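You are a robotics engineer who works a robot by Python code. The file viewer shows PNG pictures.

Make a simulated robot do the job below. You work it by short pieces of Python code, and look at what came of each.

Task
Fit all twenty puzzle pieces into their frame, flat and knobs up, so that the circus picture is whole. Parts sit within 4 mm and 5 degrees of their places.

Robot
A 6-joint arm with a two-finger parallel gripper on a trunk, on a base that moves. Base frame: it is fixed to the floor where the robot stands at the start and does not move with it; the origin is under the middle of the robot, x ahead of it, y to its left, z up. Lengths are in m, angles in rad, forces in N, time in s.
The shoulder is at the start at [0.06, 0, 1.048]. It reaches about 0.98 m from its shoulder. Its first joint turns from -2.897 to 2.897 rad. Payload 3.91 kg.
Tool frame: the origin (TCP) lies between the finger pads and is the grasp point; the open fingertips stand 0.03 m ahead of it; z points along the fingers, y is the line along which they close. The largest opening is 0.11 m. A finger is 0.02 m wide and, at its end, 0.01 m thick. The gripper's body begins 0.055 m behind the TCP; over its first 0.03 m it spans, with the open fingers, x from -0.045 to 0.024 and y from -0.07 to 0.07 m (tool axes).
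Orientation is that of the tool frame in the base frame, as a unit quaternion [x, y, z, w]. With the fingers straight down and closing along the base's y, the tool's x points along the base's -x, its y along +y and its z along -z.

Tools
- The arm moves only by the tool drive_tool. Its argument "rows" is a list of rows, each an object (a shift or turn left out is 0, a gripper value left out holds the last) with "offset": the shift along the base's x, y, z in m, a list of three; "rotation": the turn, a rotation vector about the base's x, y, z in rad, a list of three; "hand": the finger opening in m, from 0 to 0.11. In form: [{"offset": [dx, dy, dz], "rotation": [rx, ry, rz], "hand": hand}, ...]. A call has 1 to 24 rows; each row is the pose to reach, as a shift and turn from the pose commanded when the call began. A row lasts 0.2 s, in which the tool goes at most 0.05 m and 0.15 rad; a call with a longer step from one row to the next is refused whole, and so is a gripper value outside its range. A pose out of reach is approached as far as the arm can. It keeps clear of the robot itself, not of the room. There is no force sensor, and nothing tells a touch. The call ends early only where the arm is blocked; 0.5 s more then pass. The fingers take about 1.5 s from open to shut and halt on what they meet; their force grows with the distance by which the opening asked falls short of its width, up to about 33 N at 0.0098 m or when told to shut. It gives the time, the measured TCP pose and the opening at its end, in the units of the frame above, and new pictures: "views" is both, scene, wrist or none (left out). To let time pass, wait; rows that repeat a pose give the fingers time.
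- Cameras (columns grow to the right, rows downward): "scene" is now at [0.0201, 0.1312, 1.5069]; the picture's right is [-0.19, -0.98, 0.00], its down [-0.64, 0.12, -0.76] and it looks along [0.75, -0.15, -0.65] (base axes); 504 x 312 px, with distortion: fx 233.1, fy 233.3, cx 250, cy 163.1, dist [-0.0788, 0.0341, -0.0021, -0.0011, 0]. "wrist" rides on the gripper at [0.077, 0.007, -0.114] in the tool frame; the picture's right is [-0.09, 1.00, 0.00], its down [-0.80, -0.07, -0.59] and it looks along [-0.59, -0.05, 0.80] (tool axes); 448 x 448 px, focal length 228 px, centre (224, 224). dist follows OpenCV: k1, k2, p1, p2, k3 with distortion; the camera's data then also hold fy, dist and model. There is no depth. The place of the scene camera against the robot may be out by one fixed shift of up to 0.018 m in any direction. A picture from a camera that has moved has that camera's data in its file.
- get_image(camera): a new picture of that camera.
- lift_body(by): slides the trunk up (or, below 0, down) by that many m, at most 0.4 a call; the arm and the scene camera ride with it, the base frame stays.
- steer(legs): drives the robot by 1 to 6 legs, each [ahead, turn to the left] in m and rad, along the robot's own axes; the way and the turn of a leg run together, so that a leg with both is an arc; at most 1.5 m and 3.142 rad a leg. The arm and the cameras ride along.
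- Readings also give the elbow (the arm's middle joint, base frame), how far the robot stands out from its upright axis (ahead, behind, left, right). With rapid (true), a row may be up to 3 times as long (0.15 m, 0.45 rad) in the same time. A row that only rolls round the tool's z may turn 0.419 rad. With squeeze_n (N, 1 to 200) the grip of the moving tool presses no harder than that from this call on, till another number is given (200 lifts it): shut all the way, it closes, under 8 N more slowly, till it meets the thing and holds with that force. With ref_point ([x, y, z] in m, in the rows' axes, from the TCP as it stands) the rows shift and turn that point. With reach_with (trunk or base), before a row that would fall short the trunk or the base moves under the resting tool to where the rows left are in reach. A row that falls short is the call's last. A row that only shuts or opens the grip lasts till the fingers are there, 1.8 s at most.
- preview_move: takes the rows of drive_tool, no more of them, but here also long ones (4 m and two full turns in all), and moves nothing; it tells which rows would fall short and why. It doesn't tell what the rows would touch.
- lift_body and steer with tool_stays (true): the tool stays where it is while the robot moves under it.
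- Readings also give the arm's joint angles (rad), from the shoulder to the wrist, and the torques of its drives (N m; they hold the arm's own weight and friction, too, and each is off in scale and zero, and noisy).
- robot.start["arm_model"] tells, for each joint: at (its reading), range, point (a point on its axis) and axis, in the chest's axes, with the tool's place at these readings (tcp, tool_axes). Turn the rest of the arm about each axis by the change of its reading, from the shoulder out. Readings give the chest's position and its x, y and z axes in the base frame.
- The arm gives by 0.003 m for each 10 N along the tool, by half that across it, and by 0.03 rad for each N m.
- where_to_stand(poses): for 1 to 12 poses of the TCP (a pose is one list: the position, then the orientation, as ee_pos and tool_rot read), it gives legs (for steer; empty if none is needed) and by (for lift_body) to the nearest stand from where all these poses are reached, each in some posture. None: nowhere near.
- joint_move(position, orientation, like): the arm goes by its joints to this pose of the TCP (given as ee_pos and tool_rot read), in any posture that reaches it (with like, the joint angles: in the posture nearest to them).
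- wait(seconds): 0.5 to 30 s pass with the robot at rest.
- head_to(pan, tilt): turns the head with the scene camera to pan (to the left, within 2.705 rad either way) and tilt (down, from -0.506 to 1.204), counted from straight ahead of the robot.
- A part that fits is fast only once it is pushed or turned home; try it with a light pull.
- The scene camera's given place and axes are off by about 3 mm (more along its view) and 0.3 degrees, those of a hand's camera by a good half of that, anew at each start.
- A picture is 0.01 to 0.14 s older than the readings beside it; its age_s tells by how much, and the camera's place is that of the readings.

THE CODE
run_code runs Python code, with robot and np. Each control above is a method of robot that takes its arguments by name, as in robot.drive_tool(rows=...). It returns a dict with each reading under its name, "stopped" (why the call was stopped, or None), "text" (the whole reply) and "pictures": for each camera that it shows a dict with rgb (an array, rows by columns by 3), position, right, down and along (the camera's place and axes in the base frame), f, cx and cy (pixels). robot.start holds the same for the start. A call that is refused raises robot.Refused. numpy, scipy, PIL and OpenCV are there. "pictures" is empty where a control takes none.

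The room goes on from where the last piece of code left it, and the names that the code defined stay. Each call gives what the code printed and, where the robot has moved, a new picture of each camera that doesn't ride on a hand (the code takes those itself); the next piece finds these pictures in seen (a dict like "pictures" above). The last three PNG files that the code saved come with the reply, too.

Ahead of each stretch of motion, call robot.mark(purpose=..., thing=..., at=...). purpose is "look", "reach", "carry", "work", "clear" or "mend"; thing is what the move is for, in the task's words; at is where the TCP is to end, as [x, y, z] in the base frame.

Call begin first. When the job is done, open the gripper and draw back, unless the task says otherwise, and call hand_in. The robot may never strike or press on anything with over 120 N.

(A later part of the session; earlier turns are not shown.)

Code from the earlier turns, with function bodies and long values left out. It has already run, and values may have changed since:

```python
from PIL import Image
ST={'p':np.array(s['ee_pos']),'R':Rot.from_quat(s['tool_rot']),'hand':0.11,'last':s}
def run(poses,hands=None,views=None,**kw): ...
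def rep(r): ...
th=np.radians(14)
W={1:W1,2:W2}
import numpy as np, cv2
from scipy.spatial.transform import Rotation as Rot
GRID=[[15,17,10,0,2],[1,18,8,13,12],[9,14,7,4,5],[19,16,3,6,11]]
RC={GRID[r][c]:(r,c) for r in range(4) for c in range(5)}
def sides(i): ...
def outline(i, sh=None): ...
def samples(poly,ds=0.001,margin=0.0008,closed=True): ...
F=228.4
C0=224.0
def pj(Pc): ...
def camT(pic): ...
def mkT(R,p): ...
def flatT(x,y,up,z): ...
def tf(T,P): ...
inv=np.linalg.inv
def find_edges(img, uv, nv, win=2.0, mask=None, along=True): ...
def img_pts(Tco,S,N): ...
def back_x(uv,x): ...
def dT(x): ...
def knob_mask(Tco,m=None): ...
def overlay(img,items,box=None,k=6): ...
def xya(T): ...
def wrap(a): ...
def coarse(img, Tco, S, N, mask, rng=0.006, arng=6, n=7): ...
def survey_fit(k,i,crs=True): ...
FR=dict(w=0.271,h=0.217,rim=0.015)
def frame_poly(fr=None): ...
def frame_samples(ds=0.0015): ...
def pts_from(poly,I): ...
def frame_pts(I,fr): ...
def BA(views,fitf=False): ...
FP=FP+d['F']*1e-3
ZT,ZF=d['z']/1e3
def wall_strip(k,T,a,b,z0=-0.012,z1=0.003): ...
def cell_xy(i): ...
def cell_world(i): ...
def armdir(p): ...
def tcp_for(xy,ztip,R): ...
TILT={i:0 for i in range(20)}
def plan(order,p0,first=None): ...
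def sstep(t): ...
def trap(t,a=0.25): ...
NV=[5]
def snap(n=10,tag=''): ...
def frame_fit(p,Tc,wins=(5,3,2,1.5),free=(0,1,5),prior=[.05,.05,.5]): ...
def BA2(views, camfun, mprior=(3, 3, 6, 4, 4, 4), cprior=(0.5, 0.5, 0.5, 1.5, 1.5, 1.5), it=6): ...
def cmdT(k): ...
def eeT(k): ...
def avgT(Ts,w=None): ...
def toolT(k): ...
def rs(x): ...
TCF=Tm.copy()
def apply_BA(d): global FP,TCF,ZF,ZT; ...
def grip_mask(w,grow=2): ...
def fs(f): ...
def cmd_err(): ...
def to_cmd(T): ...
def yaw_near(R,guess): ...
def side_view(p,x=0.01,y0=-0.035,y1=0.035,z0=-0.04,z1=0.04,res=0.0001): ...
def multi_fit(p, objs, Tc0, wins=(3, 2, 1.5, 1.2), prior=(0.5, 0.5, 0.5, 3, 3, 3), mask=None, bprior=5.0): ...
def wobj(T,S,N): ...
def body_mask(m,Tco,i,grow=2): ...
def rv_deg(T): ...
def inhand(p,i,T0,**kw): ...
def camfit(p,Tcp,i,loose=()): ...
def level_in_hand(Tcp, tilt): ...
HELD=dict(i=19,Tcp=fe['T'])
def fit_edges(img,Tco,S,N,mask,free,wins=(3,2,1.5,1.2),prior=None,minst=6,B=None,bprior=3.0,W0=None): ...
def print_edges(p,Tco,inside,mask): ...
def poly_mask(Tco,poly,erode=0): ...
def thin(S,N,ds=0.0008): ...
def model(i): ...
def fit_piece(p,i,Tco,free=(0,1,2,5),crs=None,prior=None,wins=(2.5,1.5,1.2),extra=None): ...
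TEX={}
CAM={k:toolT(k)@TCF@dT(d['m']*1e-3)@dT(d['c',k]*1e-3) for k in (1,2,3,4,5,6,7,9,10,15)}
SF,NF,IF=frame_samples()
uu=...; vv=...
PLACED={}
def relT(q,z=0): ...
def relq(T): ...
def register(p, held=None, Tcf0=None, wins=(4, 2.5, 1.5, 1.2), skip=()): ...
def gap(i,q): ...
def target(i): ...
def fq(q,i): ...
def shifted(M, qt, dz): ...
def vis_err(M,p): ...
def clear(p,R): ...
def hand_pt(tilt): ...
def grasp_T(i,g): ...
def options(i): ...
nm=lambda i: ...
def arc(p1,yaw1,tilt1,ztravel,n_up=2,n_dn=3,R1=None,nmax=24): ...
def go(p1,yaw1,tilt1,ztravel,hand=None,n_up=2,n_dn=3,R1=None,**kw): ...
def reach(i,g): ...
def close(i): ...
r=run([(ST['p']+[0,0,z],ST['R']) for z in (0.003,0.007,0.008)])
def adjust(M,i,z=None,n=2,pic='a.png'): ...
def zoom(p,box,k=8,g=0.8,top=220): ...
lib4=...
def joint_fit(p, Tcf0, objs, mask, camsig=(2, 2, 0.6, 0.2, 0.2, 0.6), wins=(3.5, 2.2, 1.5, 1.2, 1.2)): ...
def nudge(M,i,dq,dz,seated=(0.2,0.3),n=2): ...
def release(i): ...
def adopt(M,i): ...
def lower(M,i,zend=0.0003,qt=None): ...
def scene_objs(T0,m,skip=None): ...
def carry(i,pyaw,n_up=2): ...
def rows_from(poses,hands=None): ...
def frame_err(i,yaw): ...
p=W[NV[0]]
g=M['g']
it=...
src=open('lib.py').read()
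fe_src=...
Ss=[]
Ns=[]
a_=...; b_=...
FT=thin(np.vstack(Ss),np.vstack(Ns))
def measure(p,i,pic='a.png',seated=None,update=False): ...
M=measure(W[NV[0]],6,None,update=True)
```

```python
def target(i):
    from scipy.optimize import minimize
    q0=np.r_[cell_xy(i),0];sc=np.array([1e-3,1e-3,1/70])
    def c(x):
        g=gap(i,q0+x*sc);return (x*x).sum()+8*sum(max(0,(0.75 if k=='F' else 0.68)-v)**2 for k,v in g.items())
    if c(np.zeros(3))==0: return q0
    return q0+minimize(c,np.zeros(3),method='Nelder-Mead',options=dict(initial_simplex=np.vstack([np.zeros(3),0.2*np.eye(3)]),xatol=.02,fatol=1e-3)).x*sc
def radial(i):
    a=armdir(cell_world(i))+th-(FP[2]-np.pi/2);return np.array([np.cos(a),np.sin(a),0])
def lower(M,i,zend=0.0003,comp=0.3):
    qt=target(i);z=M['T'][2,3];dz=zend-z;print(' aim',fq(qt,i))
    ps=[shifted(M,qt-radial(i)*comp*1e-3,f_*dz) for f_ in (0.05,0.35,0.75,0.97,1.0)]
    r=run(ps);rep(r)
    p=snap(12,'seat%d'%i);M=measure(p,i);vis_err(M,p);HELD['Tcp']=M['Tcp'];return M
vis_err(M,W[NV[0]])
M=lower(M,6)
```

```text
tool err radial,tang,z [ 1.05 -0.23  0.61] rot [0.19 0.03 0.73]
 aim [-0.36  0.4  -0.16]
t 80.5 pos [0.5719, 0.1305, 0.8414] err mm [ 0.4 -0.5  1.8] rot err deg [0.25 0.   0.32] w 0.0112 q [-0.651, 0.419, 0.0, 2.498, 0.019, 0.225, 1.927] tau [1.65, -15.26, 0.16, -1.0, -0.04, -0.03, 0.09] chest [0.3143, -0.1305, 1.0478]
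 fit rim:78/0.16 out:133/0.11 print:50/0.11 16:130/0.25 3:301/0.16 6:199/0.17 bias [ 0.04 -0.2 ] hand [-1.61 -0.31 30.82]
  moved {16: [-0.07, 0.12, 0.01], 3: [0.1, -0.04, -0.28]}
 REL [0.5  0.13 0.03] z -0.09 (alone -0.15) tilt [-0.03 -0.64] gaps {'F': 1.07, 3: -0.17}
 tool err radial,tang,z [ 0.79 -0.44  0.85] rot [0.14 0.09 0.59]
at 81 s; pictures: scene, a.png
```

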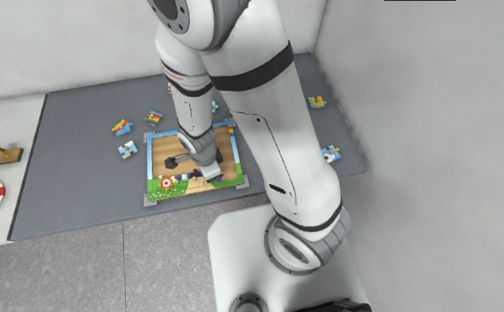

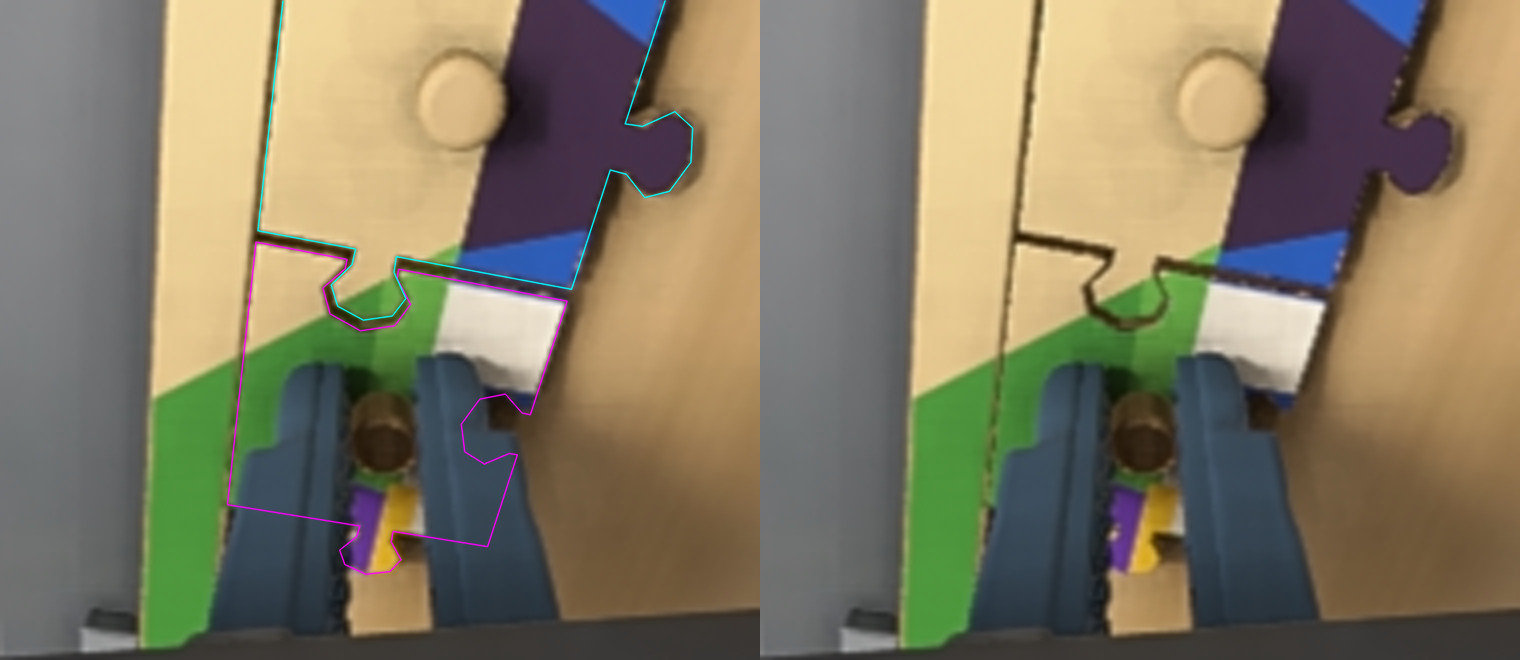

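```python
adopt(M,6)
M=nudge(M,6,(-0.6,0.1,0),0.0,seated=(0.1,0.3))
if np.abs(fq(M['q'],6)[:2]).max()<0.5:
    M=release(6);print({j:fq(q,j).tolist() for j,q in PLACED.items()})
    f=reach(11,-15)
```

```text
t 81.0 pos [0.5715, 0.1312, 0.8414] err mm [ 0.  -0.4  1.8] rot err deg [0.25 0.   0.32] w 0.0112 q [-0.653, 0.419, 0.0, 2.496, 0.017, 0.227, 1.93] tau [0.61, -15.07, 0.19, -1.73, -0.05, -0.08, 0.13] chest [0.3143, -0.1305, 1.0478]
 fit rim:82/0.15 out:132/0.10 print:50/0.10 16:131/0.24 3:301/0.16 6:199/0.16 bias [ 0.01 -0.21] hand [-1.38 -0.28 30.51]
  moved {16: [-0.09, 0.03, 0.02], 3: [0.13, -0.07, -0.2]}
 REL [-0.1   0.31  0.06] z 0.05 (alone -0.57) tilt [ 0.09 -0.15] gaps {'F': 1.23, 3: 0.48}
 tool err radial,tang,z [ 0.79 -0.68  0.67] rot [0.05 0.15 0.56]
 released t 81.8 w 0.0244
 fit rim:94/0.19 out:132/0.11 print:50/0.11 16:131/0.22 3:300/0.17 6:220/0.14 bias [ 0.08 -0.18] hand [-1.44  0.68 30.54]
  moved {16: [-0.06, 0.04, -0.01], 3: [0.12, -0.01, -0.07]}
 REL [-0.28  1.06  0.27] z 0.02 (alone -0.02) tilt [ 0.26 -0.1 ] gaps {'F': 1.89, 3: 0.04}
{19: [-0.38, 0.09, -0.06], 16: [-0.27, -0.26, 0.09], 3: [-0.28, 0.22, -0.01], 6: [-0.28, 1.06, 0.27]}
24 rows 
t 86.9 pos [1.0995, -0.1229, 0.8386] err mm [-0.4 -0.1  1.9] rot err deg [ 0.2  -0.19  0.16] w 0.0245 q [0.248, 1.058, 0.0, 1.091, 0.002, 0.848, 0.009] tau [0.87, -28.81, 0.33, -6.73, -0.06, -0.17, 0.14] chest [0.3144, -0.1305, 1.0478]
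 open: n 174 inl 0.89 mad 0.24 bias -0.21 off [-0.24  1.07  0.04] sd [0.08 0.23 0.34 0.4  0.08]
at 87 s; pictures: scene, a.png, c.png, b.png
```

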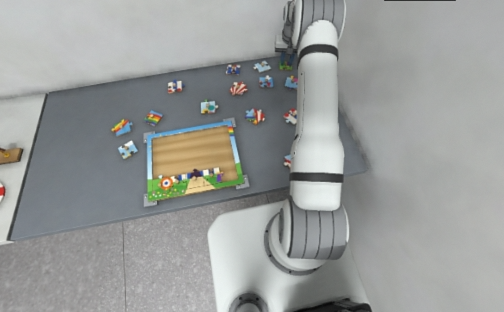

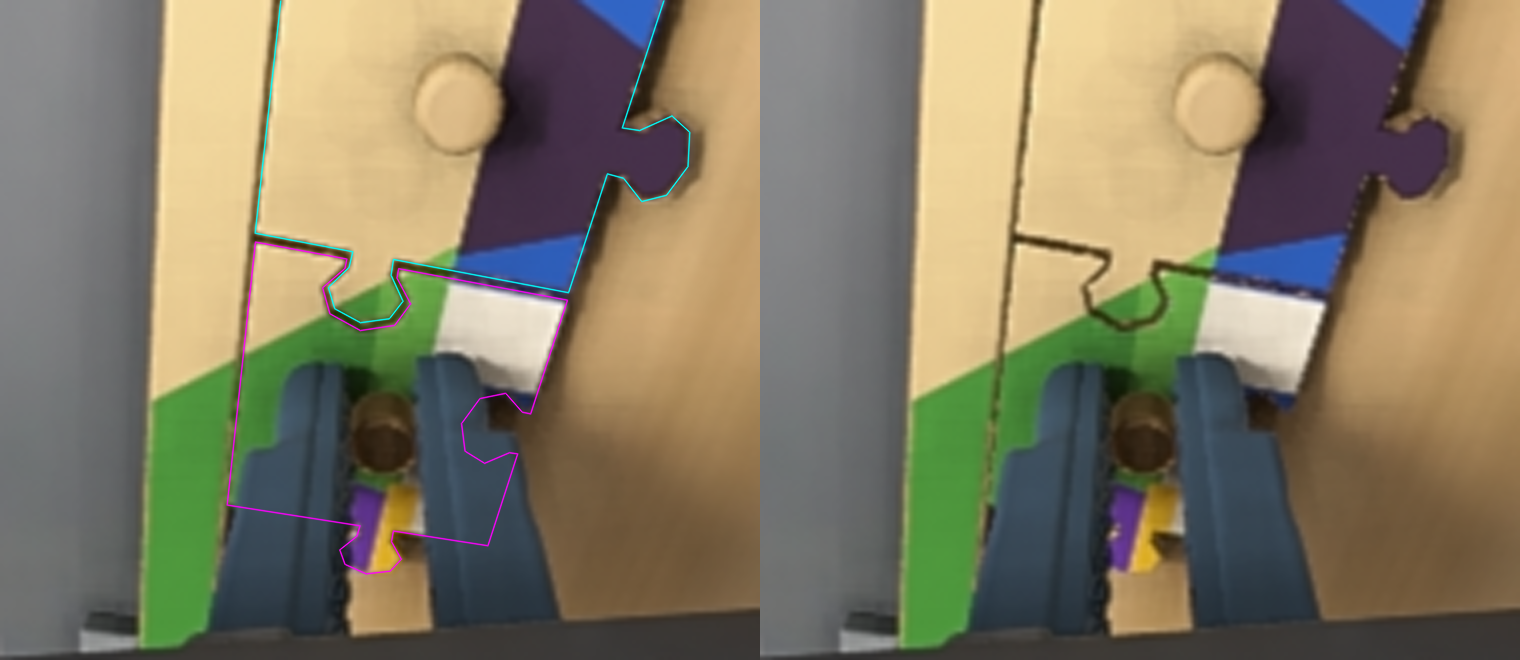

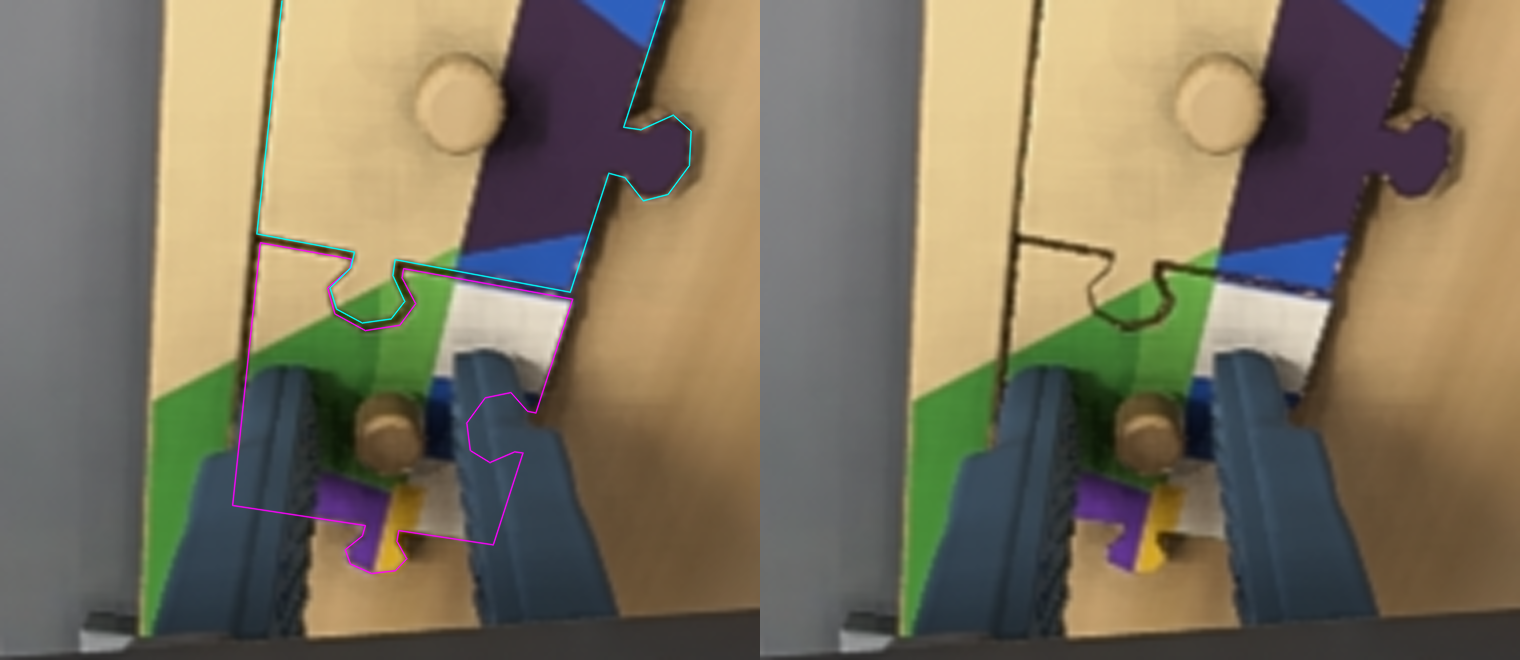

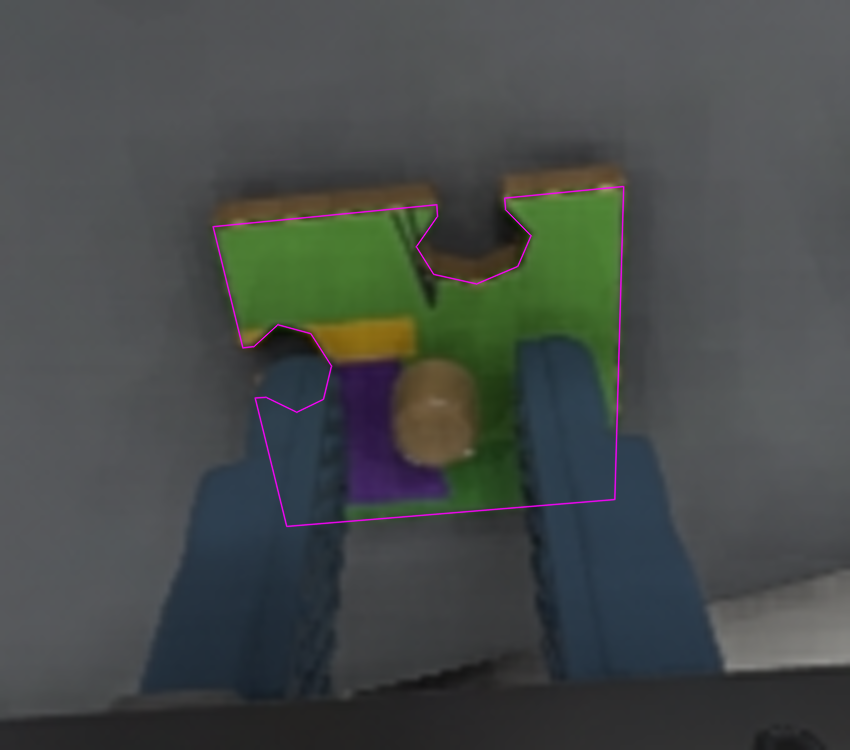

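```python
def hand_pt(tilt):
    t=np.radians(tilt);x=np.sign(tilt)*0.004
    return np.array([x,-0.0003,0.0313+(0.01-abs(x))*np.tan(abs(t))-(0.0002 if tilt else 0)])
_measure=measure
def measure(p,i,pic='a.png',seated=None,update=False):
    M=_measure(p,i,pic,seated,update)
    if seated is None and 'zs' in HELD:
        # blend the distance with the earlier, cleaner views of this grip
        z=(TCF@M['Tcp'])[2,3];dz=0.55*np.clip(np.mean(HELD['zs'])-z,-0.001,0.001);t=M['Tcp'][:3,3];ray_=t/(TCF[2,:3]@t)
        M['Tcp']=M['Tcp'].copy();M['Tcp'][:3,3]=t+ray_*dz;M['T']=inv(M['Tcf'])@M['Tcp'];M['q']=relq(M['T'])
        print(' BLEND',fq(M['q'],i),'z %.2f'%(M['T'][2,3]*1000),'gaps',{k:round(float(v),2) for k,v in gap(i,M['q']).items()})
    return M
def close(i):
    z0=(TCF@HELD['Tcp'])[2,3]
    r=run([(ST['p'],ST['R'])],[0.0],squeeze_n=4);print(' closed t',r['time'],'w',r['width']);assert 0.0095<r['width']<0.0128
    p=snap(10,'held%d'%i);T=TCF@HELD['Tcp'];T[1,3]=-0.0003
    f=fit_piece(p,i,inv(TCF)@T,prior=[0,0,0.3,0]);e=((TCF@f['T'])[:3,3]-hand_pt(TILT[i]))*1000
    print(' held:',fs(f),'off',e.round(2),'turn',rv_deg(inv(HELD['Tcp'])@f['T']));HELD.update(Tcp=f['T'],off=e,zs=[z0,(TCF@f['T'])[2,3]])
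    Image.fromarray(overlay(p['rgbf'],[(pj(tf(f['T'],outline(i))),(255,0,255),'poly')],box=(140,110,310,260),k=4)).save('b.png');return f
f=close(11)
assert HELD['off'][2]<0.5
M=carry(11,180)
```

```text
closed t 88.9 w 0.0115
 held: n 170 inl 0.93 mad 0.18 bias -0.27 off [-0.55  0.01 -0.43] turn [ 0.  -0.   0.4]
24 rows rapid
t 93.9 pos [0.585, 0.0791, 0.85] err mm [-1.3  0.2  0.7] rot err deg [ 0.05 -0.18  0.  ] w 0.0115 q [-0.459, 0.393, 0.0, 2.505, 0.169, 0.375, -2.829] tau [1.25, -14.44, 0.36, -1.65, 0.03, 0.1, 0.1] chest [0.3144, -0.1304, 1.0478]
 fit rim:155/0.14 out:216/0.13 print:139/0.15 19:28/0.06 16:212/0.12 3:367/0.13 6:270/0.14 11:168/0.26 bias [-0.22 -0.27] hand [ 3.81 -0.48 30.73]
  moved {19: [0.08, 0.04, 0.05], 16: [-0.03, 0.18, -0.01], 3: [0.0, -0.05, -0.13], 6: [0.07, -0.19, -0.17]}
 REL [-0.68  0.9  -0.97] z 9.81 (alone 9.38) tilt [ 0.31 -0.81] gaps {'F': 1.39, 6: 0.2}
 BLEND [-0.7   0.59 -0.97] z 9.37 gaps {'F': 1.11, 6: 0.17}
 tool err radial,tang,z [ 0.21 -0.73  1.13] rot [-0.1  -0.27  0.09]
 target [-0.44  0.62 -0.14] {'F': 1.51, 6: 0.58}
at 94 s; pictures: scene, b.png, a.png
```

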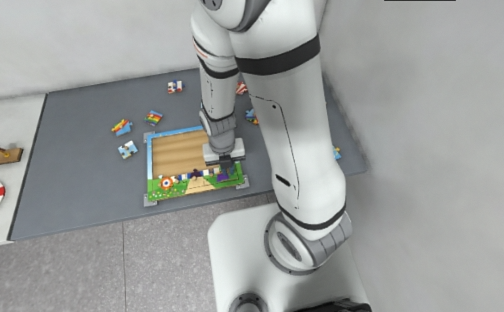

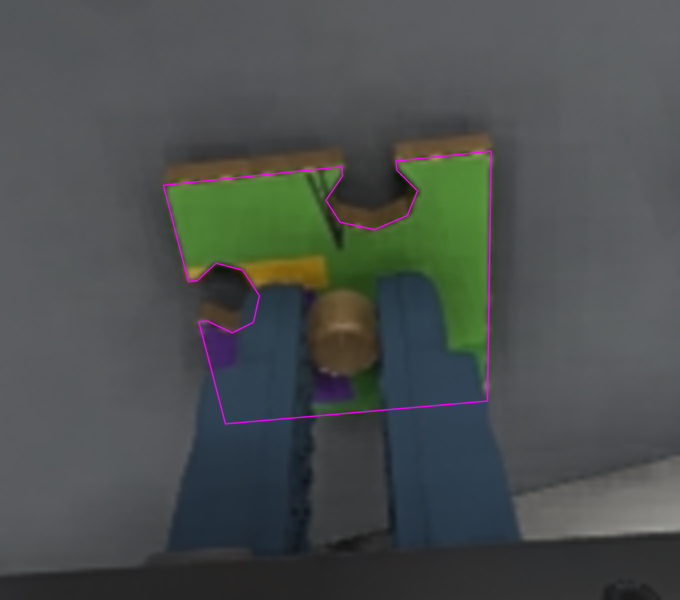

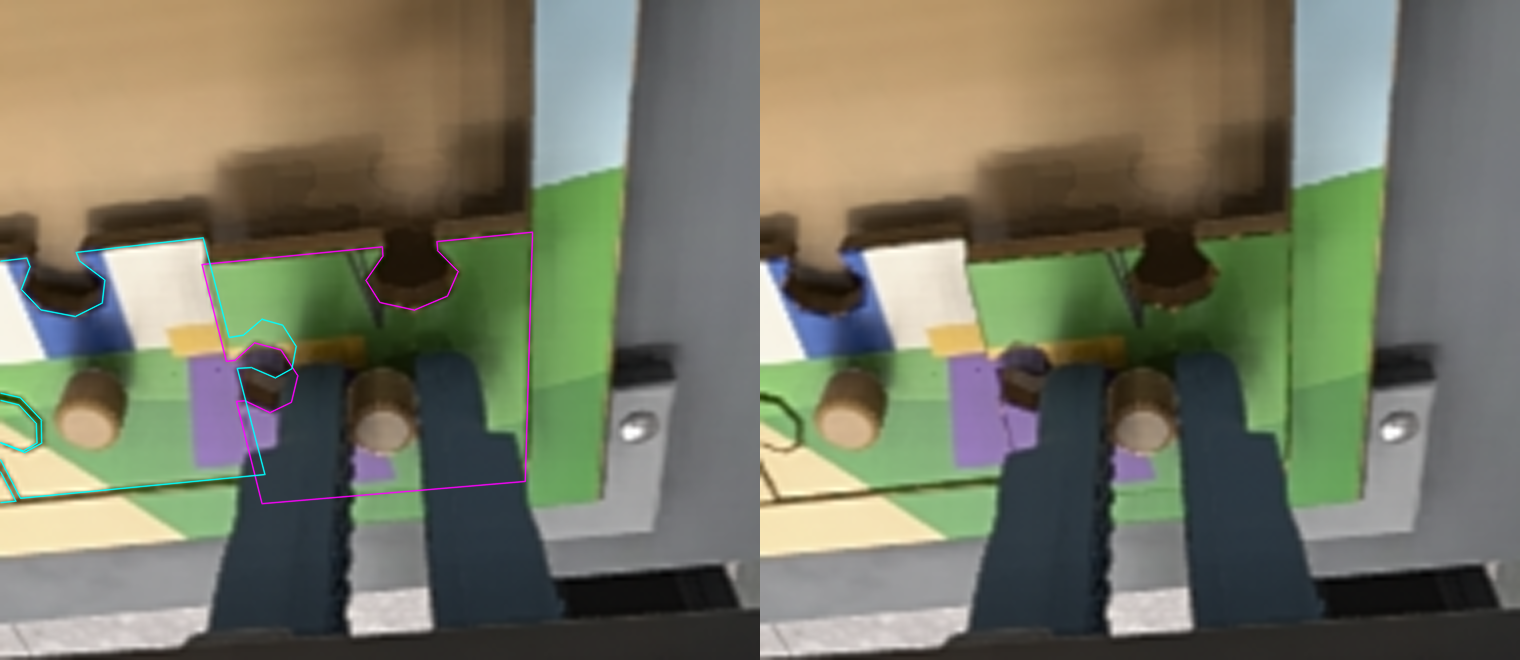

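```python
kh=[k for k in W if W[k].get('tag')=='held11'][0];ph=W[kh];p=W[NV[0]]
Th=f['T'];print('hover vs held',rv_deg(inv(Th)@M['Tcp']),((inv(Th)@M['Tcp'])[:3,3]*1000).round(2))
f6=inhand(ph,11,Th);print(rv_deg(inv(Th)@f6['T']))
ko=kh-1;f6=inhand(W[ko],11,inv(TCF)@mkT(np.eye(3),[0,.001,0])@TCF@Th);print(rv_deg(inv(Th)@f6['T']))
def slip(ph,p,Th,i):
    # edges found in the grip picture, sought again in the new one
    S,N,B=model(i);m=knob_mask(Th,grip_mask(ph['width']));uv,nv=img_pts(Th,S,N)
    o1,s1=find_edges(ph['rgbf'],uv,nv,1.2,m);o2,s2=find_edges(p['rgbf'],uv+o1[:,None]*nv,nv,1.5,m);ok=(s1>6)&(s2>6)
    return uv,nv,o1,o2,ok,B
uv,nv,o1,o2,ok,B=slip(ph,p,Th,11)
ims=[]
for q in (ph,p):
    im=overlay(q['rgbf']*1.3,[(pj(tf(Th,outline(11))),(255,0,255),'poly')],box=(170,135,280,230),k=7);ims.append(im)
Image.fromarray(np.hstack(ims)).save('a.png')
print(np.round(o2[ok&(B==0)],2));print(np.round(o2[ok&(B==1)],1))
```

```text
hover vs held [ 0.52  0.49 -0.65] [-0.21  0.16  0.28]
 in hand n 169 inl 0.93 mad 0.16 bias -0.27 [ 3.4  -0.29 31.54] normal [-7.83  0.21] ang -1.03
[-0.36  0.06 -0.01]
 in hand n 173 inl 0.90 mad 0.23 bias -0.22 [ 3.8   0.8  31.54] normal [-8.35 -0.72] ang -0.94
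[ 0.16 -0.87 -0.09]
[-0.13 -0.06 -0.06 -0.16 -0.42 -0.63 -0.46 -0.11 -0.04  0.08  0.05 -0.02
  0.08 -0.05 -0.16 -0.06]
[ 0.1 -0.8 -0.6 -0.5  1.1 -1.2 -1.1 -1.  -1.2 -1.  -0.8 -0.8 -0.8 -0.8
 -0.5 -0.4 -0.4 -0.5 -0.5 -0.4 -0.3 -0.3 -0.4 -0.6 -0.8 -0.6 -0.4 -0.4
 -0.4 -0.4 -0.5 -0.5 -0.4 -0.4 -0.4 -0.4  1.   1.   1.   1.   1.1  1.1
  1.1  1.1  1.   0.9  1.   1.   1.1  1.   0.8  0.8 -1.4 -1.  -0.1 -0.1
 -0.2 -0.1 -0.5 -0.  -0.2 -0.  -0.1  0.1  0.1  0.3 -0.  -0.  -0.1  0.2
 -0.4  0.7 -0.1  0.1 -0.  -0.1  0.1  0.1  0.8  1.1  0.2  0.   0.7 -0.2
  0.9  1.3 -0.   0.9 -0.  -0.1  0.   0.1  0.2 -1.1 -0.  -1.2 -1.4  0.2
 -0.7 -0.2 -0.4  0.  -0.  -0.2 -0.1 -0.2 -0.3  0.2  0.2  0.1 -0.9 -0.8
  0.   0.4  0.4  0.3 -0.  -0.8  0.1  0.4  0.8  0.3  0.4  0.9  0.5  0.6
  0.8  0.2  0.2  0.8  0.6  0.5  0.7  0.5  0.2 -0.7 -0.2 -0.1 -0.2 -0.2
 -0.2 -0.5  0.7  0.6  0.  -0.   0.5 -0.9  0.3 -0.4 -0.6  0.1 -0.9  0.4
  0.6  0.6]
at 94 s; pictures: a.png
```

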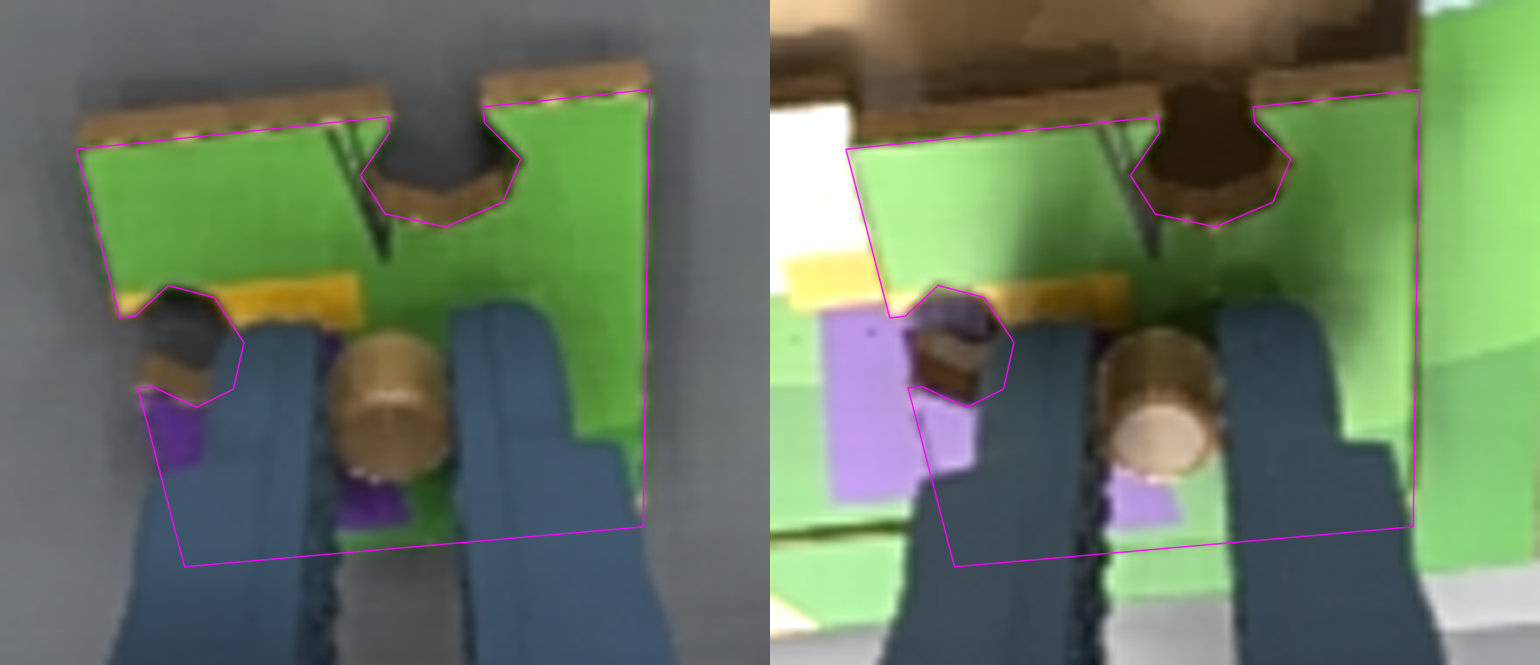

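```python
def set_ref():
    T=HELD['Tcp'].copy();t=T[:3,3].copy();T[:3,3]=t+t/(TCF[2,:3]@t)*(np.mean(HELD['zs'])-(TCF@T)[2,3]);HELD['ref']=T
def measure(p,i,pic='a.png',seated=None,update=False,blend=0.7):
    M=_measure(p,i,pic,seated,update)
    if blend and p['width']<0.015 and 'ref' in HELD:
        D=inv(HELD['ref'])@M['Tcp'];rv=Rot.from_matrix(D[:3,:3]).as_rotvec()
        M['slip']=np.r_[D[:3,3]*1000,np.degrees(rv)]
        if np.linalg.norm(D[:2,3])<0.0008 and abs(D[2,3])<0.0012 and np.abs(np.degrees(rv)).max()<1.5:
            M['Tcp']=HELD['ref']@dT(np.r_[D[:3,3],rv]*(1-blend));M['T']=inv(M['Tcf'])@M['Tcp'];M['q']=relq(M['T'])
            print(' BLEND',fq(M['q'],i),'z %.2f'%(M['T'][2,3]*1000),'gaps',{k:round(float(v),2) for k,v in gap(i,M['q']).items()},'slip',M['slip'].round(2))
        else: print(' SLIPPED?',M['slip'].round(2))
    return M
_close=close
def close(i):
    HELD.pop('ref',None);f=_close(i);set_ref();return f
HELD['Tcp']=Th;set_ref()
M=measure(p,11,None);HELD['Tcp']=M['Tcp']
def lower(M,i,zend=0.0007,comp=0.0):
    qt=target(i);z=M['T'][2,3];dz=zend-z;print(' aim',fq(qt,i))
    ps=[shifted(M,qt-radial(i)*comp*1e-3,f_*dz) for f_ in (0.05,0.35,0.75,0.97,1.0)]
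    r=run(ps);rep(r)
    p=snap(12,'seat%d'%i);M=measure(p,i);vis_err(M,p);HELD['Tcp']=M['Tcp'];return M
def off(M,i):
    d_=M['q']-target(i);return np.hypot(*d_[:2])*1000+abs(d_[2])*30
print(off(M,11))
if off(M,11)<0.7: M=lower(M,11)
```

```text
fit rim:155/0.14 out:217/0.14 print:139/0.14 19:29/0.05 16:213/0.12 3:368/0.13 6:270/0.15 11:168/0.26 bias [-0.23 -0.27] hand [ 3.81 -0.48 30.74]
  moved {19: [0.04, 0.03, 0.02], 16: [0.02, 0.04, -0.05], 3: [0.01, -0.02, -0.06], 6: [0.01, -0.05, -0.07]}
 REL [-0.69  0.81 -0.99] z 9.75 (alone 9.35) tilt [ 0.31 -0.8 ] gaps {'F': 1.31, 6: 0.19}
 BLEND [-0.56  0.44 -0.54] z 9.20 gaps {'F': 1.15, 6: 0.52} slip [-0.18  0.52  0.79  0.53  0.49 -0.64]
0.4231215286087433
 aim [-0.44  0.62 -0.14]
t 94.9 pos [0.5862, 0.079, 0.8417] err mm [-0.3  0.2  0.9] rot err deg [ 0.09 -0.18  0.05] w 0.0115 q [-0.459, 0.419, 0.0, 2.505, 0.178, 0.351, -2.847] tau [0.34, -14.52, 0.63, -1.49, 0.03, 0.05, 0.1] chest [0.3143, -0.1305, 1.0478]
 fit rim:169/0.15 out:213/0.16 print:134/0.13 19:11/0.11 16:178/0.09 3:370/0.13 6:270/0.14 11:171/0.15 bias [-0.19 -0.29] hand [ 3.16 -0.33 32.36]
  moved {16: [0.09, 0.03, -0.03], 3: [0.04, -0.0, -0.03], 6: [0.02, -0.02, -0.01]}
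 REL [-0.5   0.38 -0.11] z 0.44 (alone 2.22) tilt [-0.07  0.06] gaps {'F': 1.28, 6: 0.38}
 BLEND [-0.47  0.62  0.08] z 0.95 gaps {'F': 1.54, 6: 0.53} slip [-0.04 -0.35 -0.72 -0.41  0.07 -0.28]
 tool err radial,tang,z [ 0.37 -0.74  1.79] rot [-0.05 -0.33  0.17]
at 95 s; pictures: scene, a.png
```

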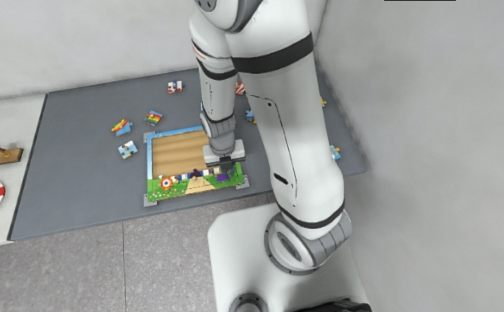

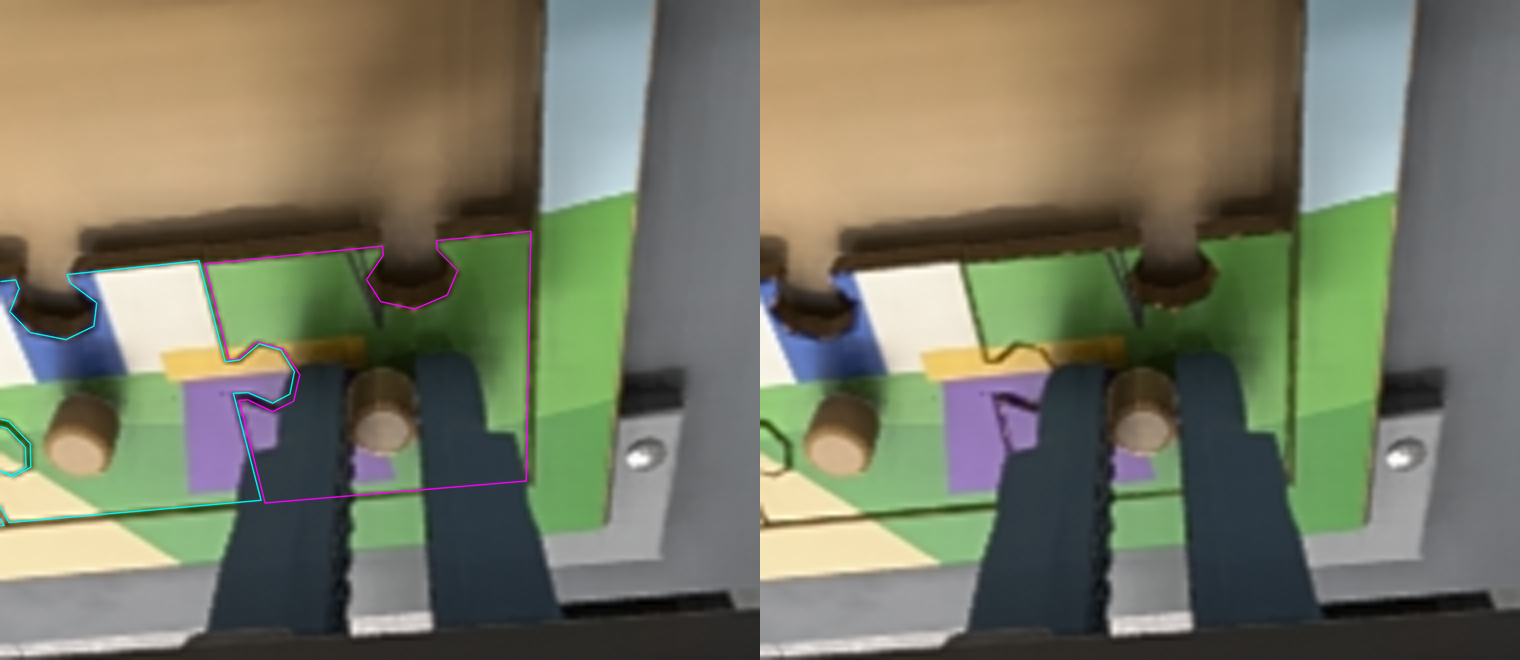

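```python
M=release(11);print({j:fq(q,j).tolist() for j,q in PLACED.items()})
import itertools
OPT={i:options(i) for i in range(20) if i not in PLACED}
def plan2(order,p0):
    S_={(None,p0):(0,[])}
    for i in order:
        N_={}
        for g,p,cl in OPT[i]:
            b=min(((c+max(abs(g-k[1]),50)+0.001*(g-k[1])**2,h) for k,(c,h) in S_.items()),key=lambda x:x[0])
            N_[g,p]=(b[0]+abs(p-g)+0.004*(p+15)**2+0.5*max(0,abs(p)-110),b[1]+[(i,g,p,cl)])
        S_=N_
    return min(S_.values(),key=lambda x:x[0])
res=[]
for dirs in itertools.product((1,-1),repeat=3):
    o=sum([GRID[r][::d_] for r,d_ in zip((2,1,0),dirs)],[]);c,h=plan2(o,ST['yaw']);res.append((c,dirs,h));print(dirs,round(c))
PLAN=min(res,key=lambda x:x[0])[2]
for x in PLAN: print(x[0],RC[x[0]],'grasp',x[1],'place %.0f'%x[2],'tilt',TILT[x[0]],'wall %.3f'%x[3])
```

```text
released t 95.7 w 0.0245
 fit rim:167/0.12 out:210/0.16 print:132/0.13 19:9/0.11 16:176/0.09 3:373/0.13 6:252/0.14 11:163/0.16 bias [-0.25 -0.31] hand [ 3.1  -0.85 32.03]
  moved {16: [0.1, 0.02, -0.08], 3: [0.01, -0.05, -0.08], 6: [-0.2, -0.07, 0.02]}
 REL [-0.94  0.34 -0.08] z -0.02 (alone 0.64) tilt [-0.04  0.02] gaps {'F': 1.26, 6: 0.4}
{19: [-0.31, 0.14, -0.01], 16: [-0.2, -0.06, -0.01], 3: [-0.27, 0.13, -0.22], 6: [-0.41, 0.8, 0.11], 11: [-0.94, 0.34, -0.08]}
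(1, 1, 1) 3774
(1, 1, -1) 3570
(1, -1, 1) 3770
(1, -1, -1) 3607
(-1, 1, 1) 3540
(-1, 1, -1) 3336
(-1, -1, 1) 3578
(-1, -1, -1) 3436
5 (2, 4) grasp 125 place -49 tilt 0 wall 0.143
4 (2, 3) grasp -105 place 77 tilt 0 wall 0.026
7 (2, 2) grasp 0 place 18 tilt 12 wall 0.019
14 (2, 1) grasp 20 place -12 tilt 0 wall 0.107
9 (2, 0) grasp 5 place -99 tilt 8 wall 0.016
1 (1, 0) grasp -110 place 45 tilt 0 wall 0.287
18 (1, 1) grasp -5 place 76 tilt -10 wall 0.153
8 (1, 2) grasp 125 place -24 tilt 0 wall 0.072
13 (1, 3) grasp 20 place -111 tilt 0 wall 0.239
12 (1, 4) grasp -160 place 47 tilt 0 wall 0.057
2 (0, 4) grasp 0 place 37 tilt 0 wall 0.168
0 (0, 3) grasp 85 place -109 tilt 0 wall 0.189
10 (0, 2) grasp -160 place -59 tilt 0 wall 0.033
17 (0, 1) grasp -175 place -9 tilt 0 wall 0.028
15 (0, 0) grasp -115 place 158 tilt 8 wall 0.019
at 96 s; pictures: scene, c.png
```

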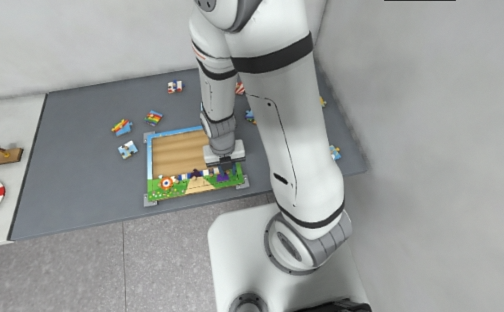

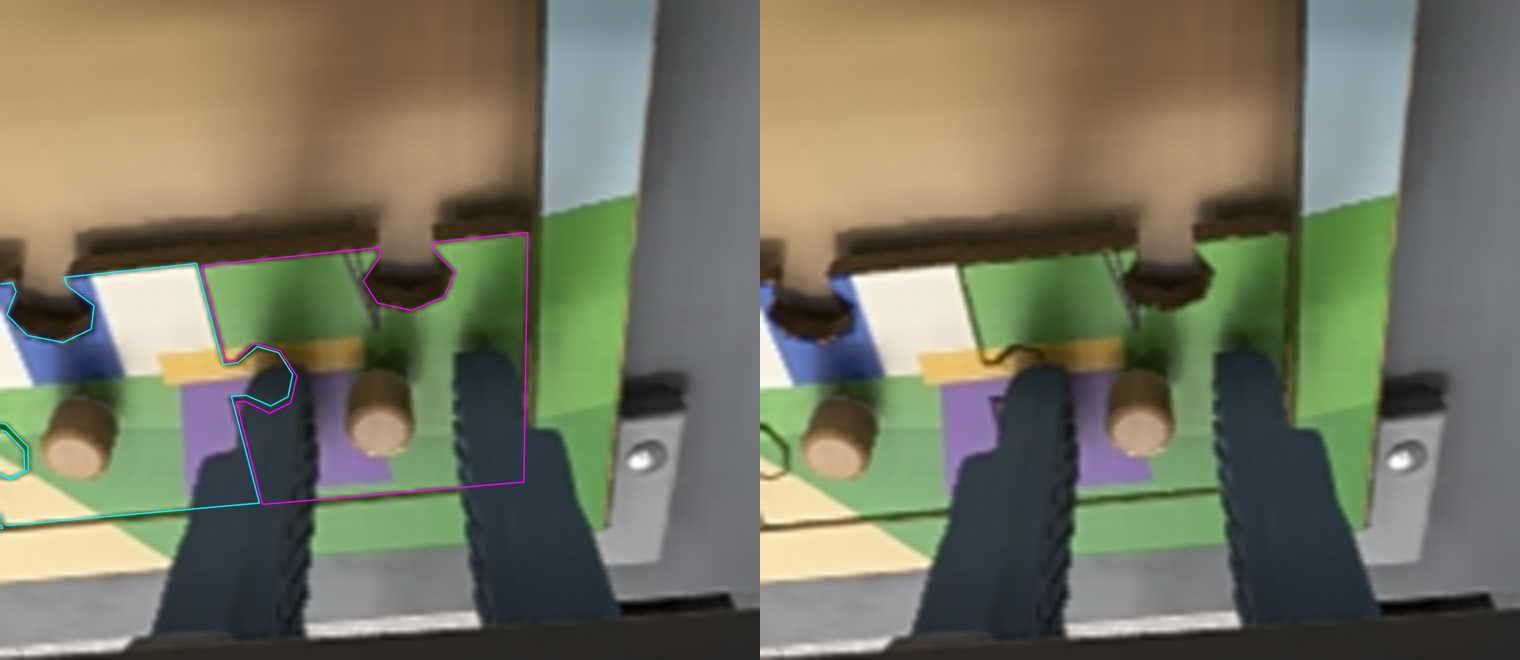

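```python
def hand_pt(tilt):
    t=np.radians(tilt);x=np.sign(tilt)*0.004
    return np.array([x,-0.0003,0.0317+(0.01-abs(x))*np.tan(abs(t))-(0.0001 if tilt else 0)])
PL={x[0]:x for x in PLAN}
f=reach(5,125)
assert abs(HELD['off'][2])<0.8 and np.abs(HELD['off'][:2]).max()<3.5
f=close(5)
robot.mark(purpose='carry',thing=nm(5),at=(cell_world(5)+[0,0,0.031]).tolist())
r=run([(ST['p']+[0,0,z],ST['R']) for z in (0.002,0.005,0.007,0.008)]);rep(r)
p=snap(8,'lift5');_=inhand(W[p['k']-1],5,HELD['Tcp']);_=inhand(p,5,HELD['Tcp'])
```

```text
15 rows 
t 99.1 pos [0.8557, 0.1778, 0.8361] err mm [-1.4 -0.6 -0.4] rot err deg [-0.01 -0.06  0.31] w 0.0245 q [-0.309, 0.773, 0.0, 1.698, -0.002, 0.67, -1.88] tau [0.61, -24.84, 0.45, -4.76, -0.08, -0.06, 0.11] chest [0.3146, -0.1303, 1.0478]
 open: n 253 inl 0.95 mad 0.12 bias -0.06 off [-0.84 -0.61 -0.88] sd [0.11 0.08 0.26 0.17 0.06]
Traceback (most recent call last):
  File "code67", line 7, in <module>
    assert abs(HELD['off'][2])<0.8 and np.abs(HELD['off'][:2]).max()<3.5
           ^^^^^^^^^^^^^^^^^^^^^^^^^^^^^^^^^^^^^^^^^^^^^^^^^^^^^^^^^^^^^
AssertionError
at 99 s; pictures: scene, b.png
```

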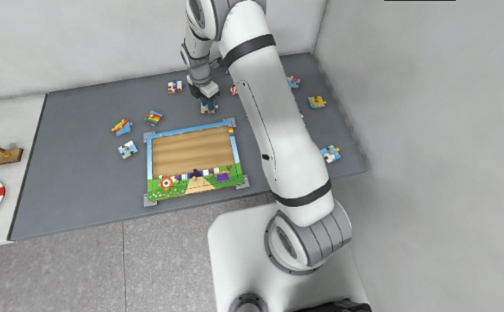

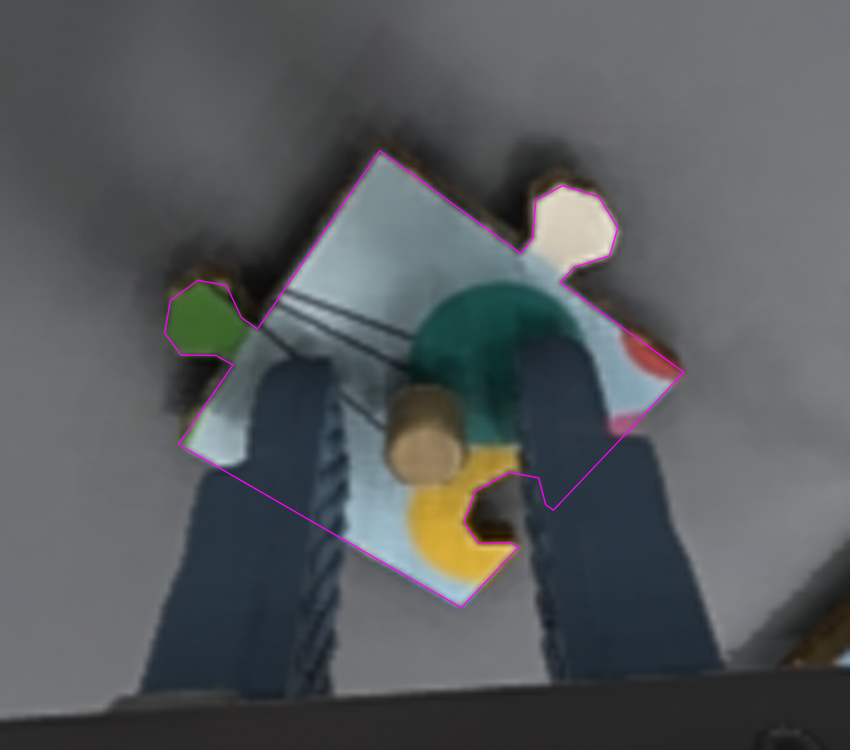

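```python
def to_cmd(T):
    dp,dr=cmd_err();dp=dp.copy();dp[2]=0.0003;return T[:3,3]-dp,Rot.from_rotvec(-dr)*Rot.from_matrix(T[:3,:3])
def close(i,dz=0.0):
    HELD.pop('ref',None);z0=(TCF@HELD['Tcp'])[2,3]
    pz=(ST['p']+[0,0,dz],ST['R'])
    r=run([pz,pz] if dz else [pz],[None,0.0] if dz else [0.0],squeeze_n=4);print(' closed t',r['time'],'w',r['width']);assert 0.0095<r['width']<0.0128
    p=snap(10,'held%d'%i);T=TCF@HELD['Tcp'];T[1,3]=-0.0003;T[2,3]+=dz
    f=fit_piece(p,i,inv(TCF)@T,prior=[0,0,0.3,0]);e=((TCF@f['T'])[:3,3]-hand_pt(TILT[i]))*1000
    print(' held:',fs(f),'off',e.round(2),'turn',rv_deg(inv(HELD['Tcp'])@f['T']));z1=(TCF@f['T'])[2,3];HELD.update(Tcp=f['T'],off=e,zs=[z1] if dz else [z0-0.0002,z1])
    Image.fromarray(overlay(p['rgbf'],[(pj(tf(f['T'],outline(i))),(255,0,255),'poly')],box=(140,110,310,260),k=4)).save('b.png');set_ref();return f
f=close(5,0.001)
robot.mark(purpose='carry',thing=nm(5),at=(cell_world(5)+[0,0,0.031]).tolist())
r=run([(ST['p']+[0,0,z],ST['R']) for z in (0.002,0.005,0.007,0.008)]);rep(r)
p=snap(8,'lift5');_=inhand(W[p['k']-1],5,HELD['Tcp']);_=inhand(p,5,HELD['Tcp'])
```

```text
closed t 100.5 w 0.0114
 held: n 244 inl 0.97 mad 0.11 bias -0.06 off [-1.05 -0.01  0.36] turn [-0.    0.   -0.06]
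t 101.6 pos [0.8557, 0.1795, 0.8471] err mm [-1.4  1.1  1.6] rot err deg [-0.01 -0.06  0.31] w 0.0116 q [-0.309, 0.757, 0.0, 1.695, -0.002, 0.689, -1.88] tau [0.81, -24.66, 0.68, -4.73, -0.02, 0.02, 0.16] chest [0.3144, -0.1305, 1.0478]
 in hand n 242 inl 0.97 mad 0.12 bias -0.05 [-1.12 -0.3  32.19] normal [0.29 0.44] ang 131.02
 in hand n 242 inl 0.97 mad 0.13 bias -0.08 [-1.11 -0.31 32.07] normal [0.09 0.6 ] ang 131.07
at 102 s; pictures: scene, b.png
```

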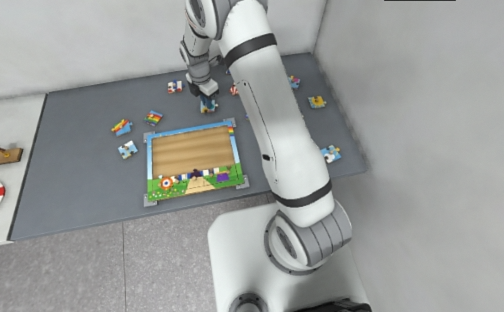

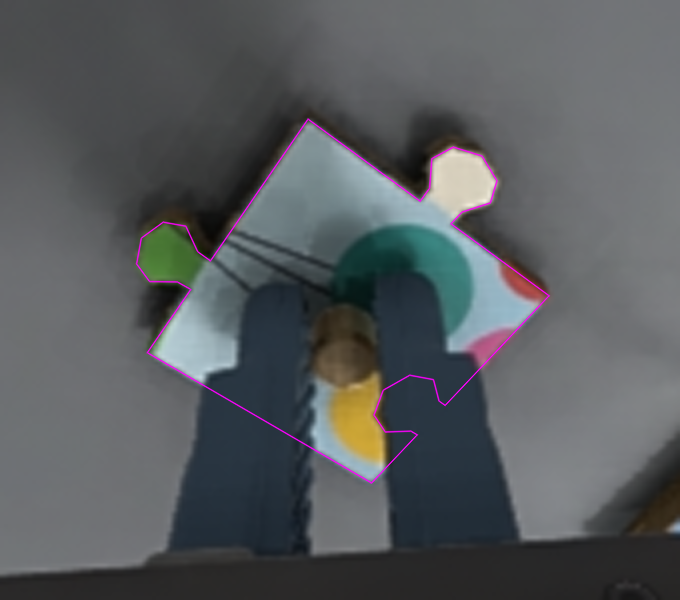

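```python
M=carry(5,-49,n_up=1);print(off(M,5))
```

```text
24 rows rapid
t 106.9 pos [0.6382, 0.0928, 0.8502] err mm [0.4 0.5 0.6] rot err deg [0.11 0.19 0.55] w 0.0116 q [-0.424, 0.414, 0.0, 2.436, 0.023, 0.291, 1.251] tau [0.88, -15.25, 0.25, -2.36, -0.07, 0.06, 0.1] chest [0.3144, -0.1304, 1.0478]
 fit rim:137/0.14 out:166/0.08 print:21/0.09 3:117/0.25 6:333/0.19 11:217/0.13 5:244/0.12 bias [ 0.25 -0.17] hand [-1.08 -0.31 32.16]
  moved {3: [0.14, 0.01, -0.1], 6: [0.03, -0.12, -0.01], 11: [0.1, -0.06, -0.02]}
 REL [-0.43  0.62 -0.06] z 8.20 (alone 8.06) tilt [-0.22 -0.05] gaps {'F': 1.56, 11: 0.17}
 BLEND [-0.45  0.6   0.08] z 8.28 gaps {'F': 1.57, 11: 0.12} slip [ 0.03  0.02 -0.11  0.02 -0.34 -0.2 ]
 tool err radial,tang,z [ 0.24 -0.13  0.47] rot [0.11 0.01 0.52]
 target [-0.45 -0.08 -0.16] {'F': 1.54, 11: 0.62}
0.8125115396869891
at 107 s; pictures: scene, a.png
```

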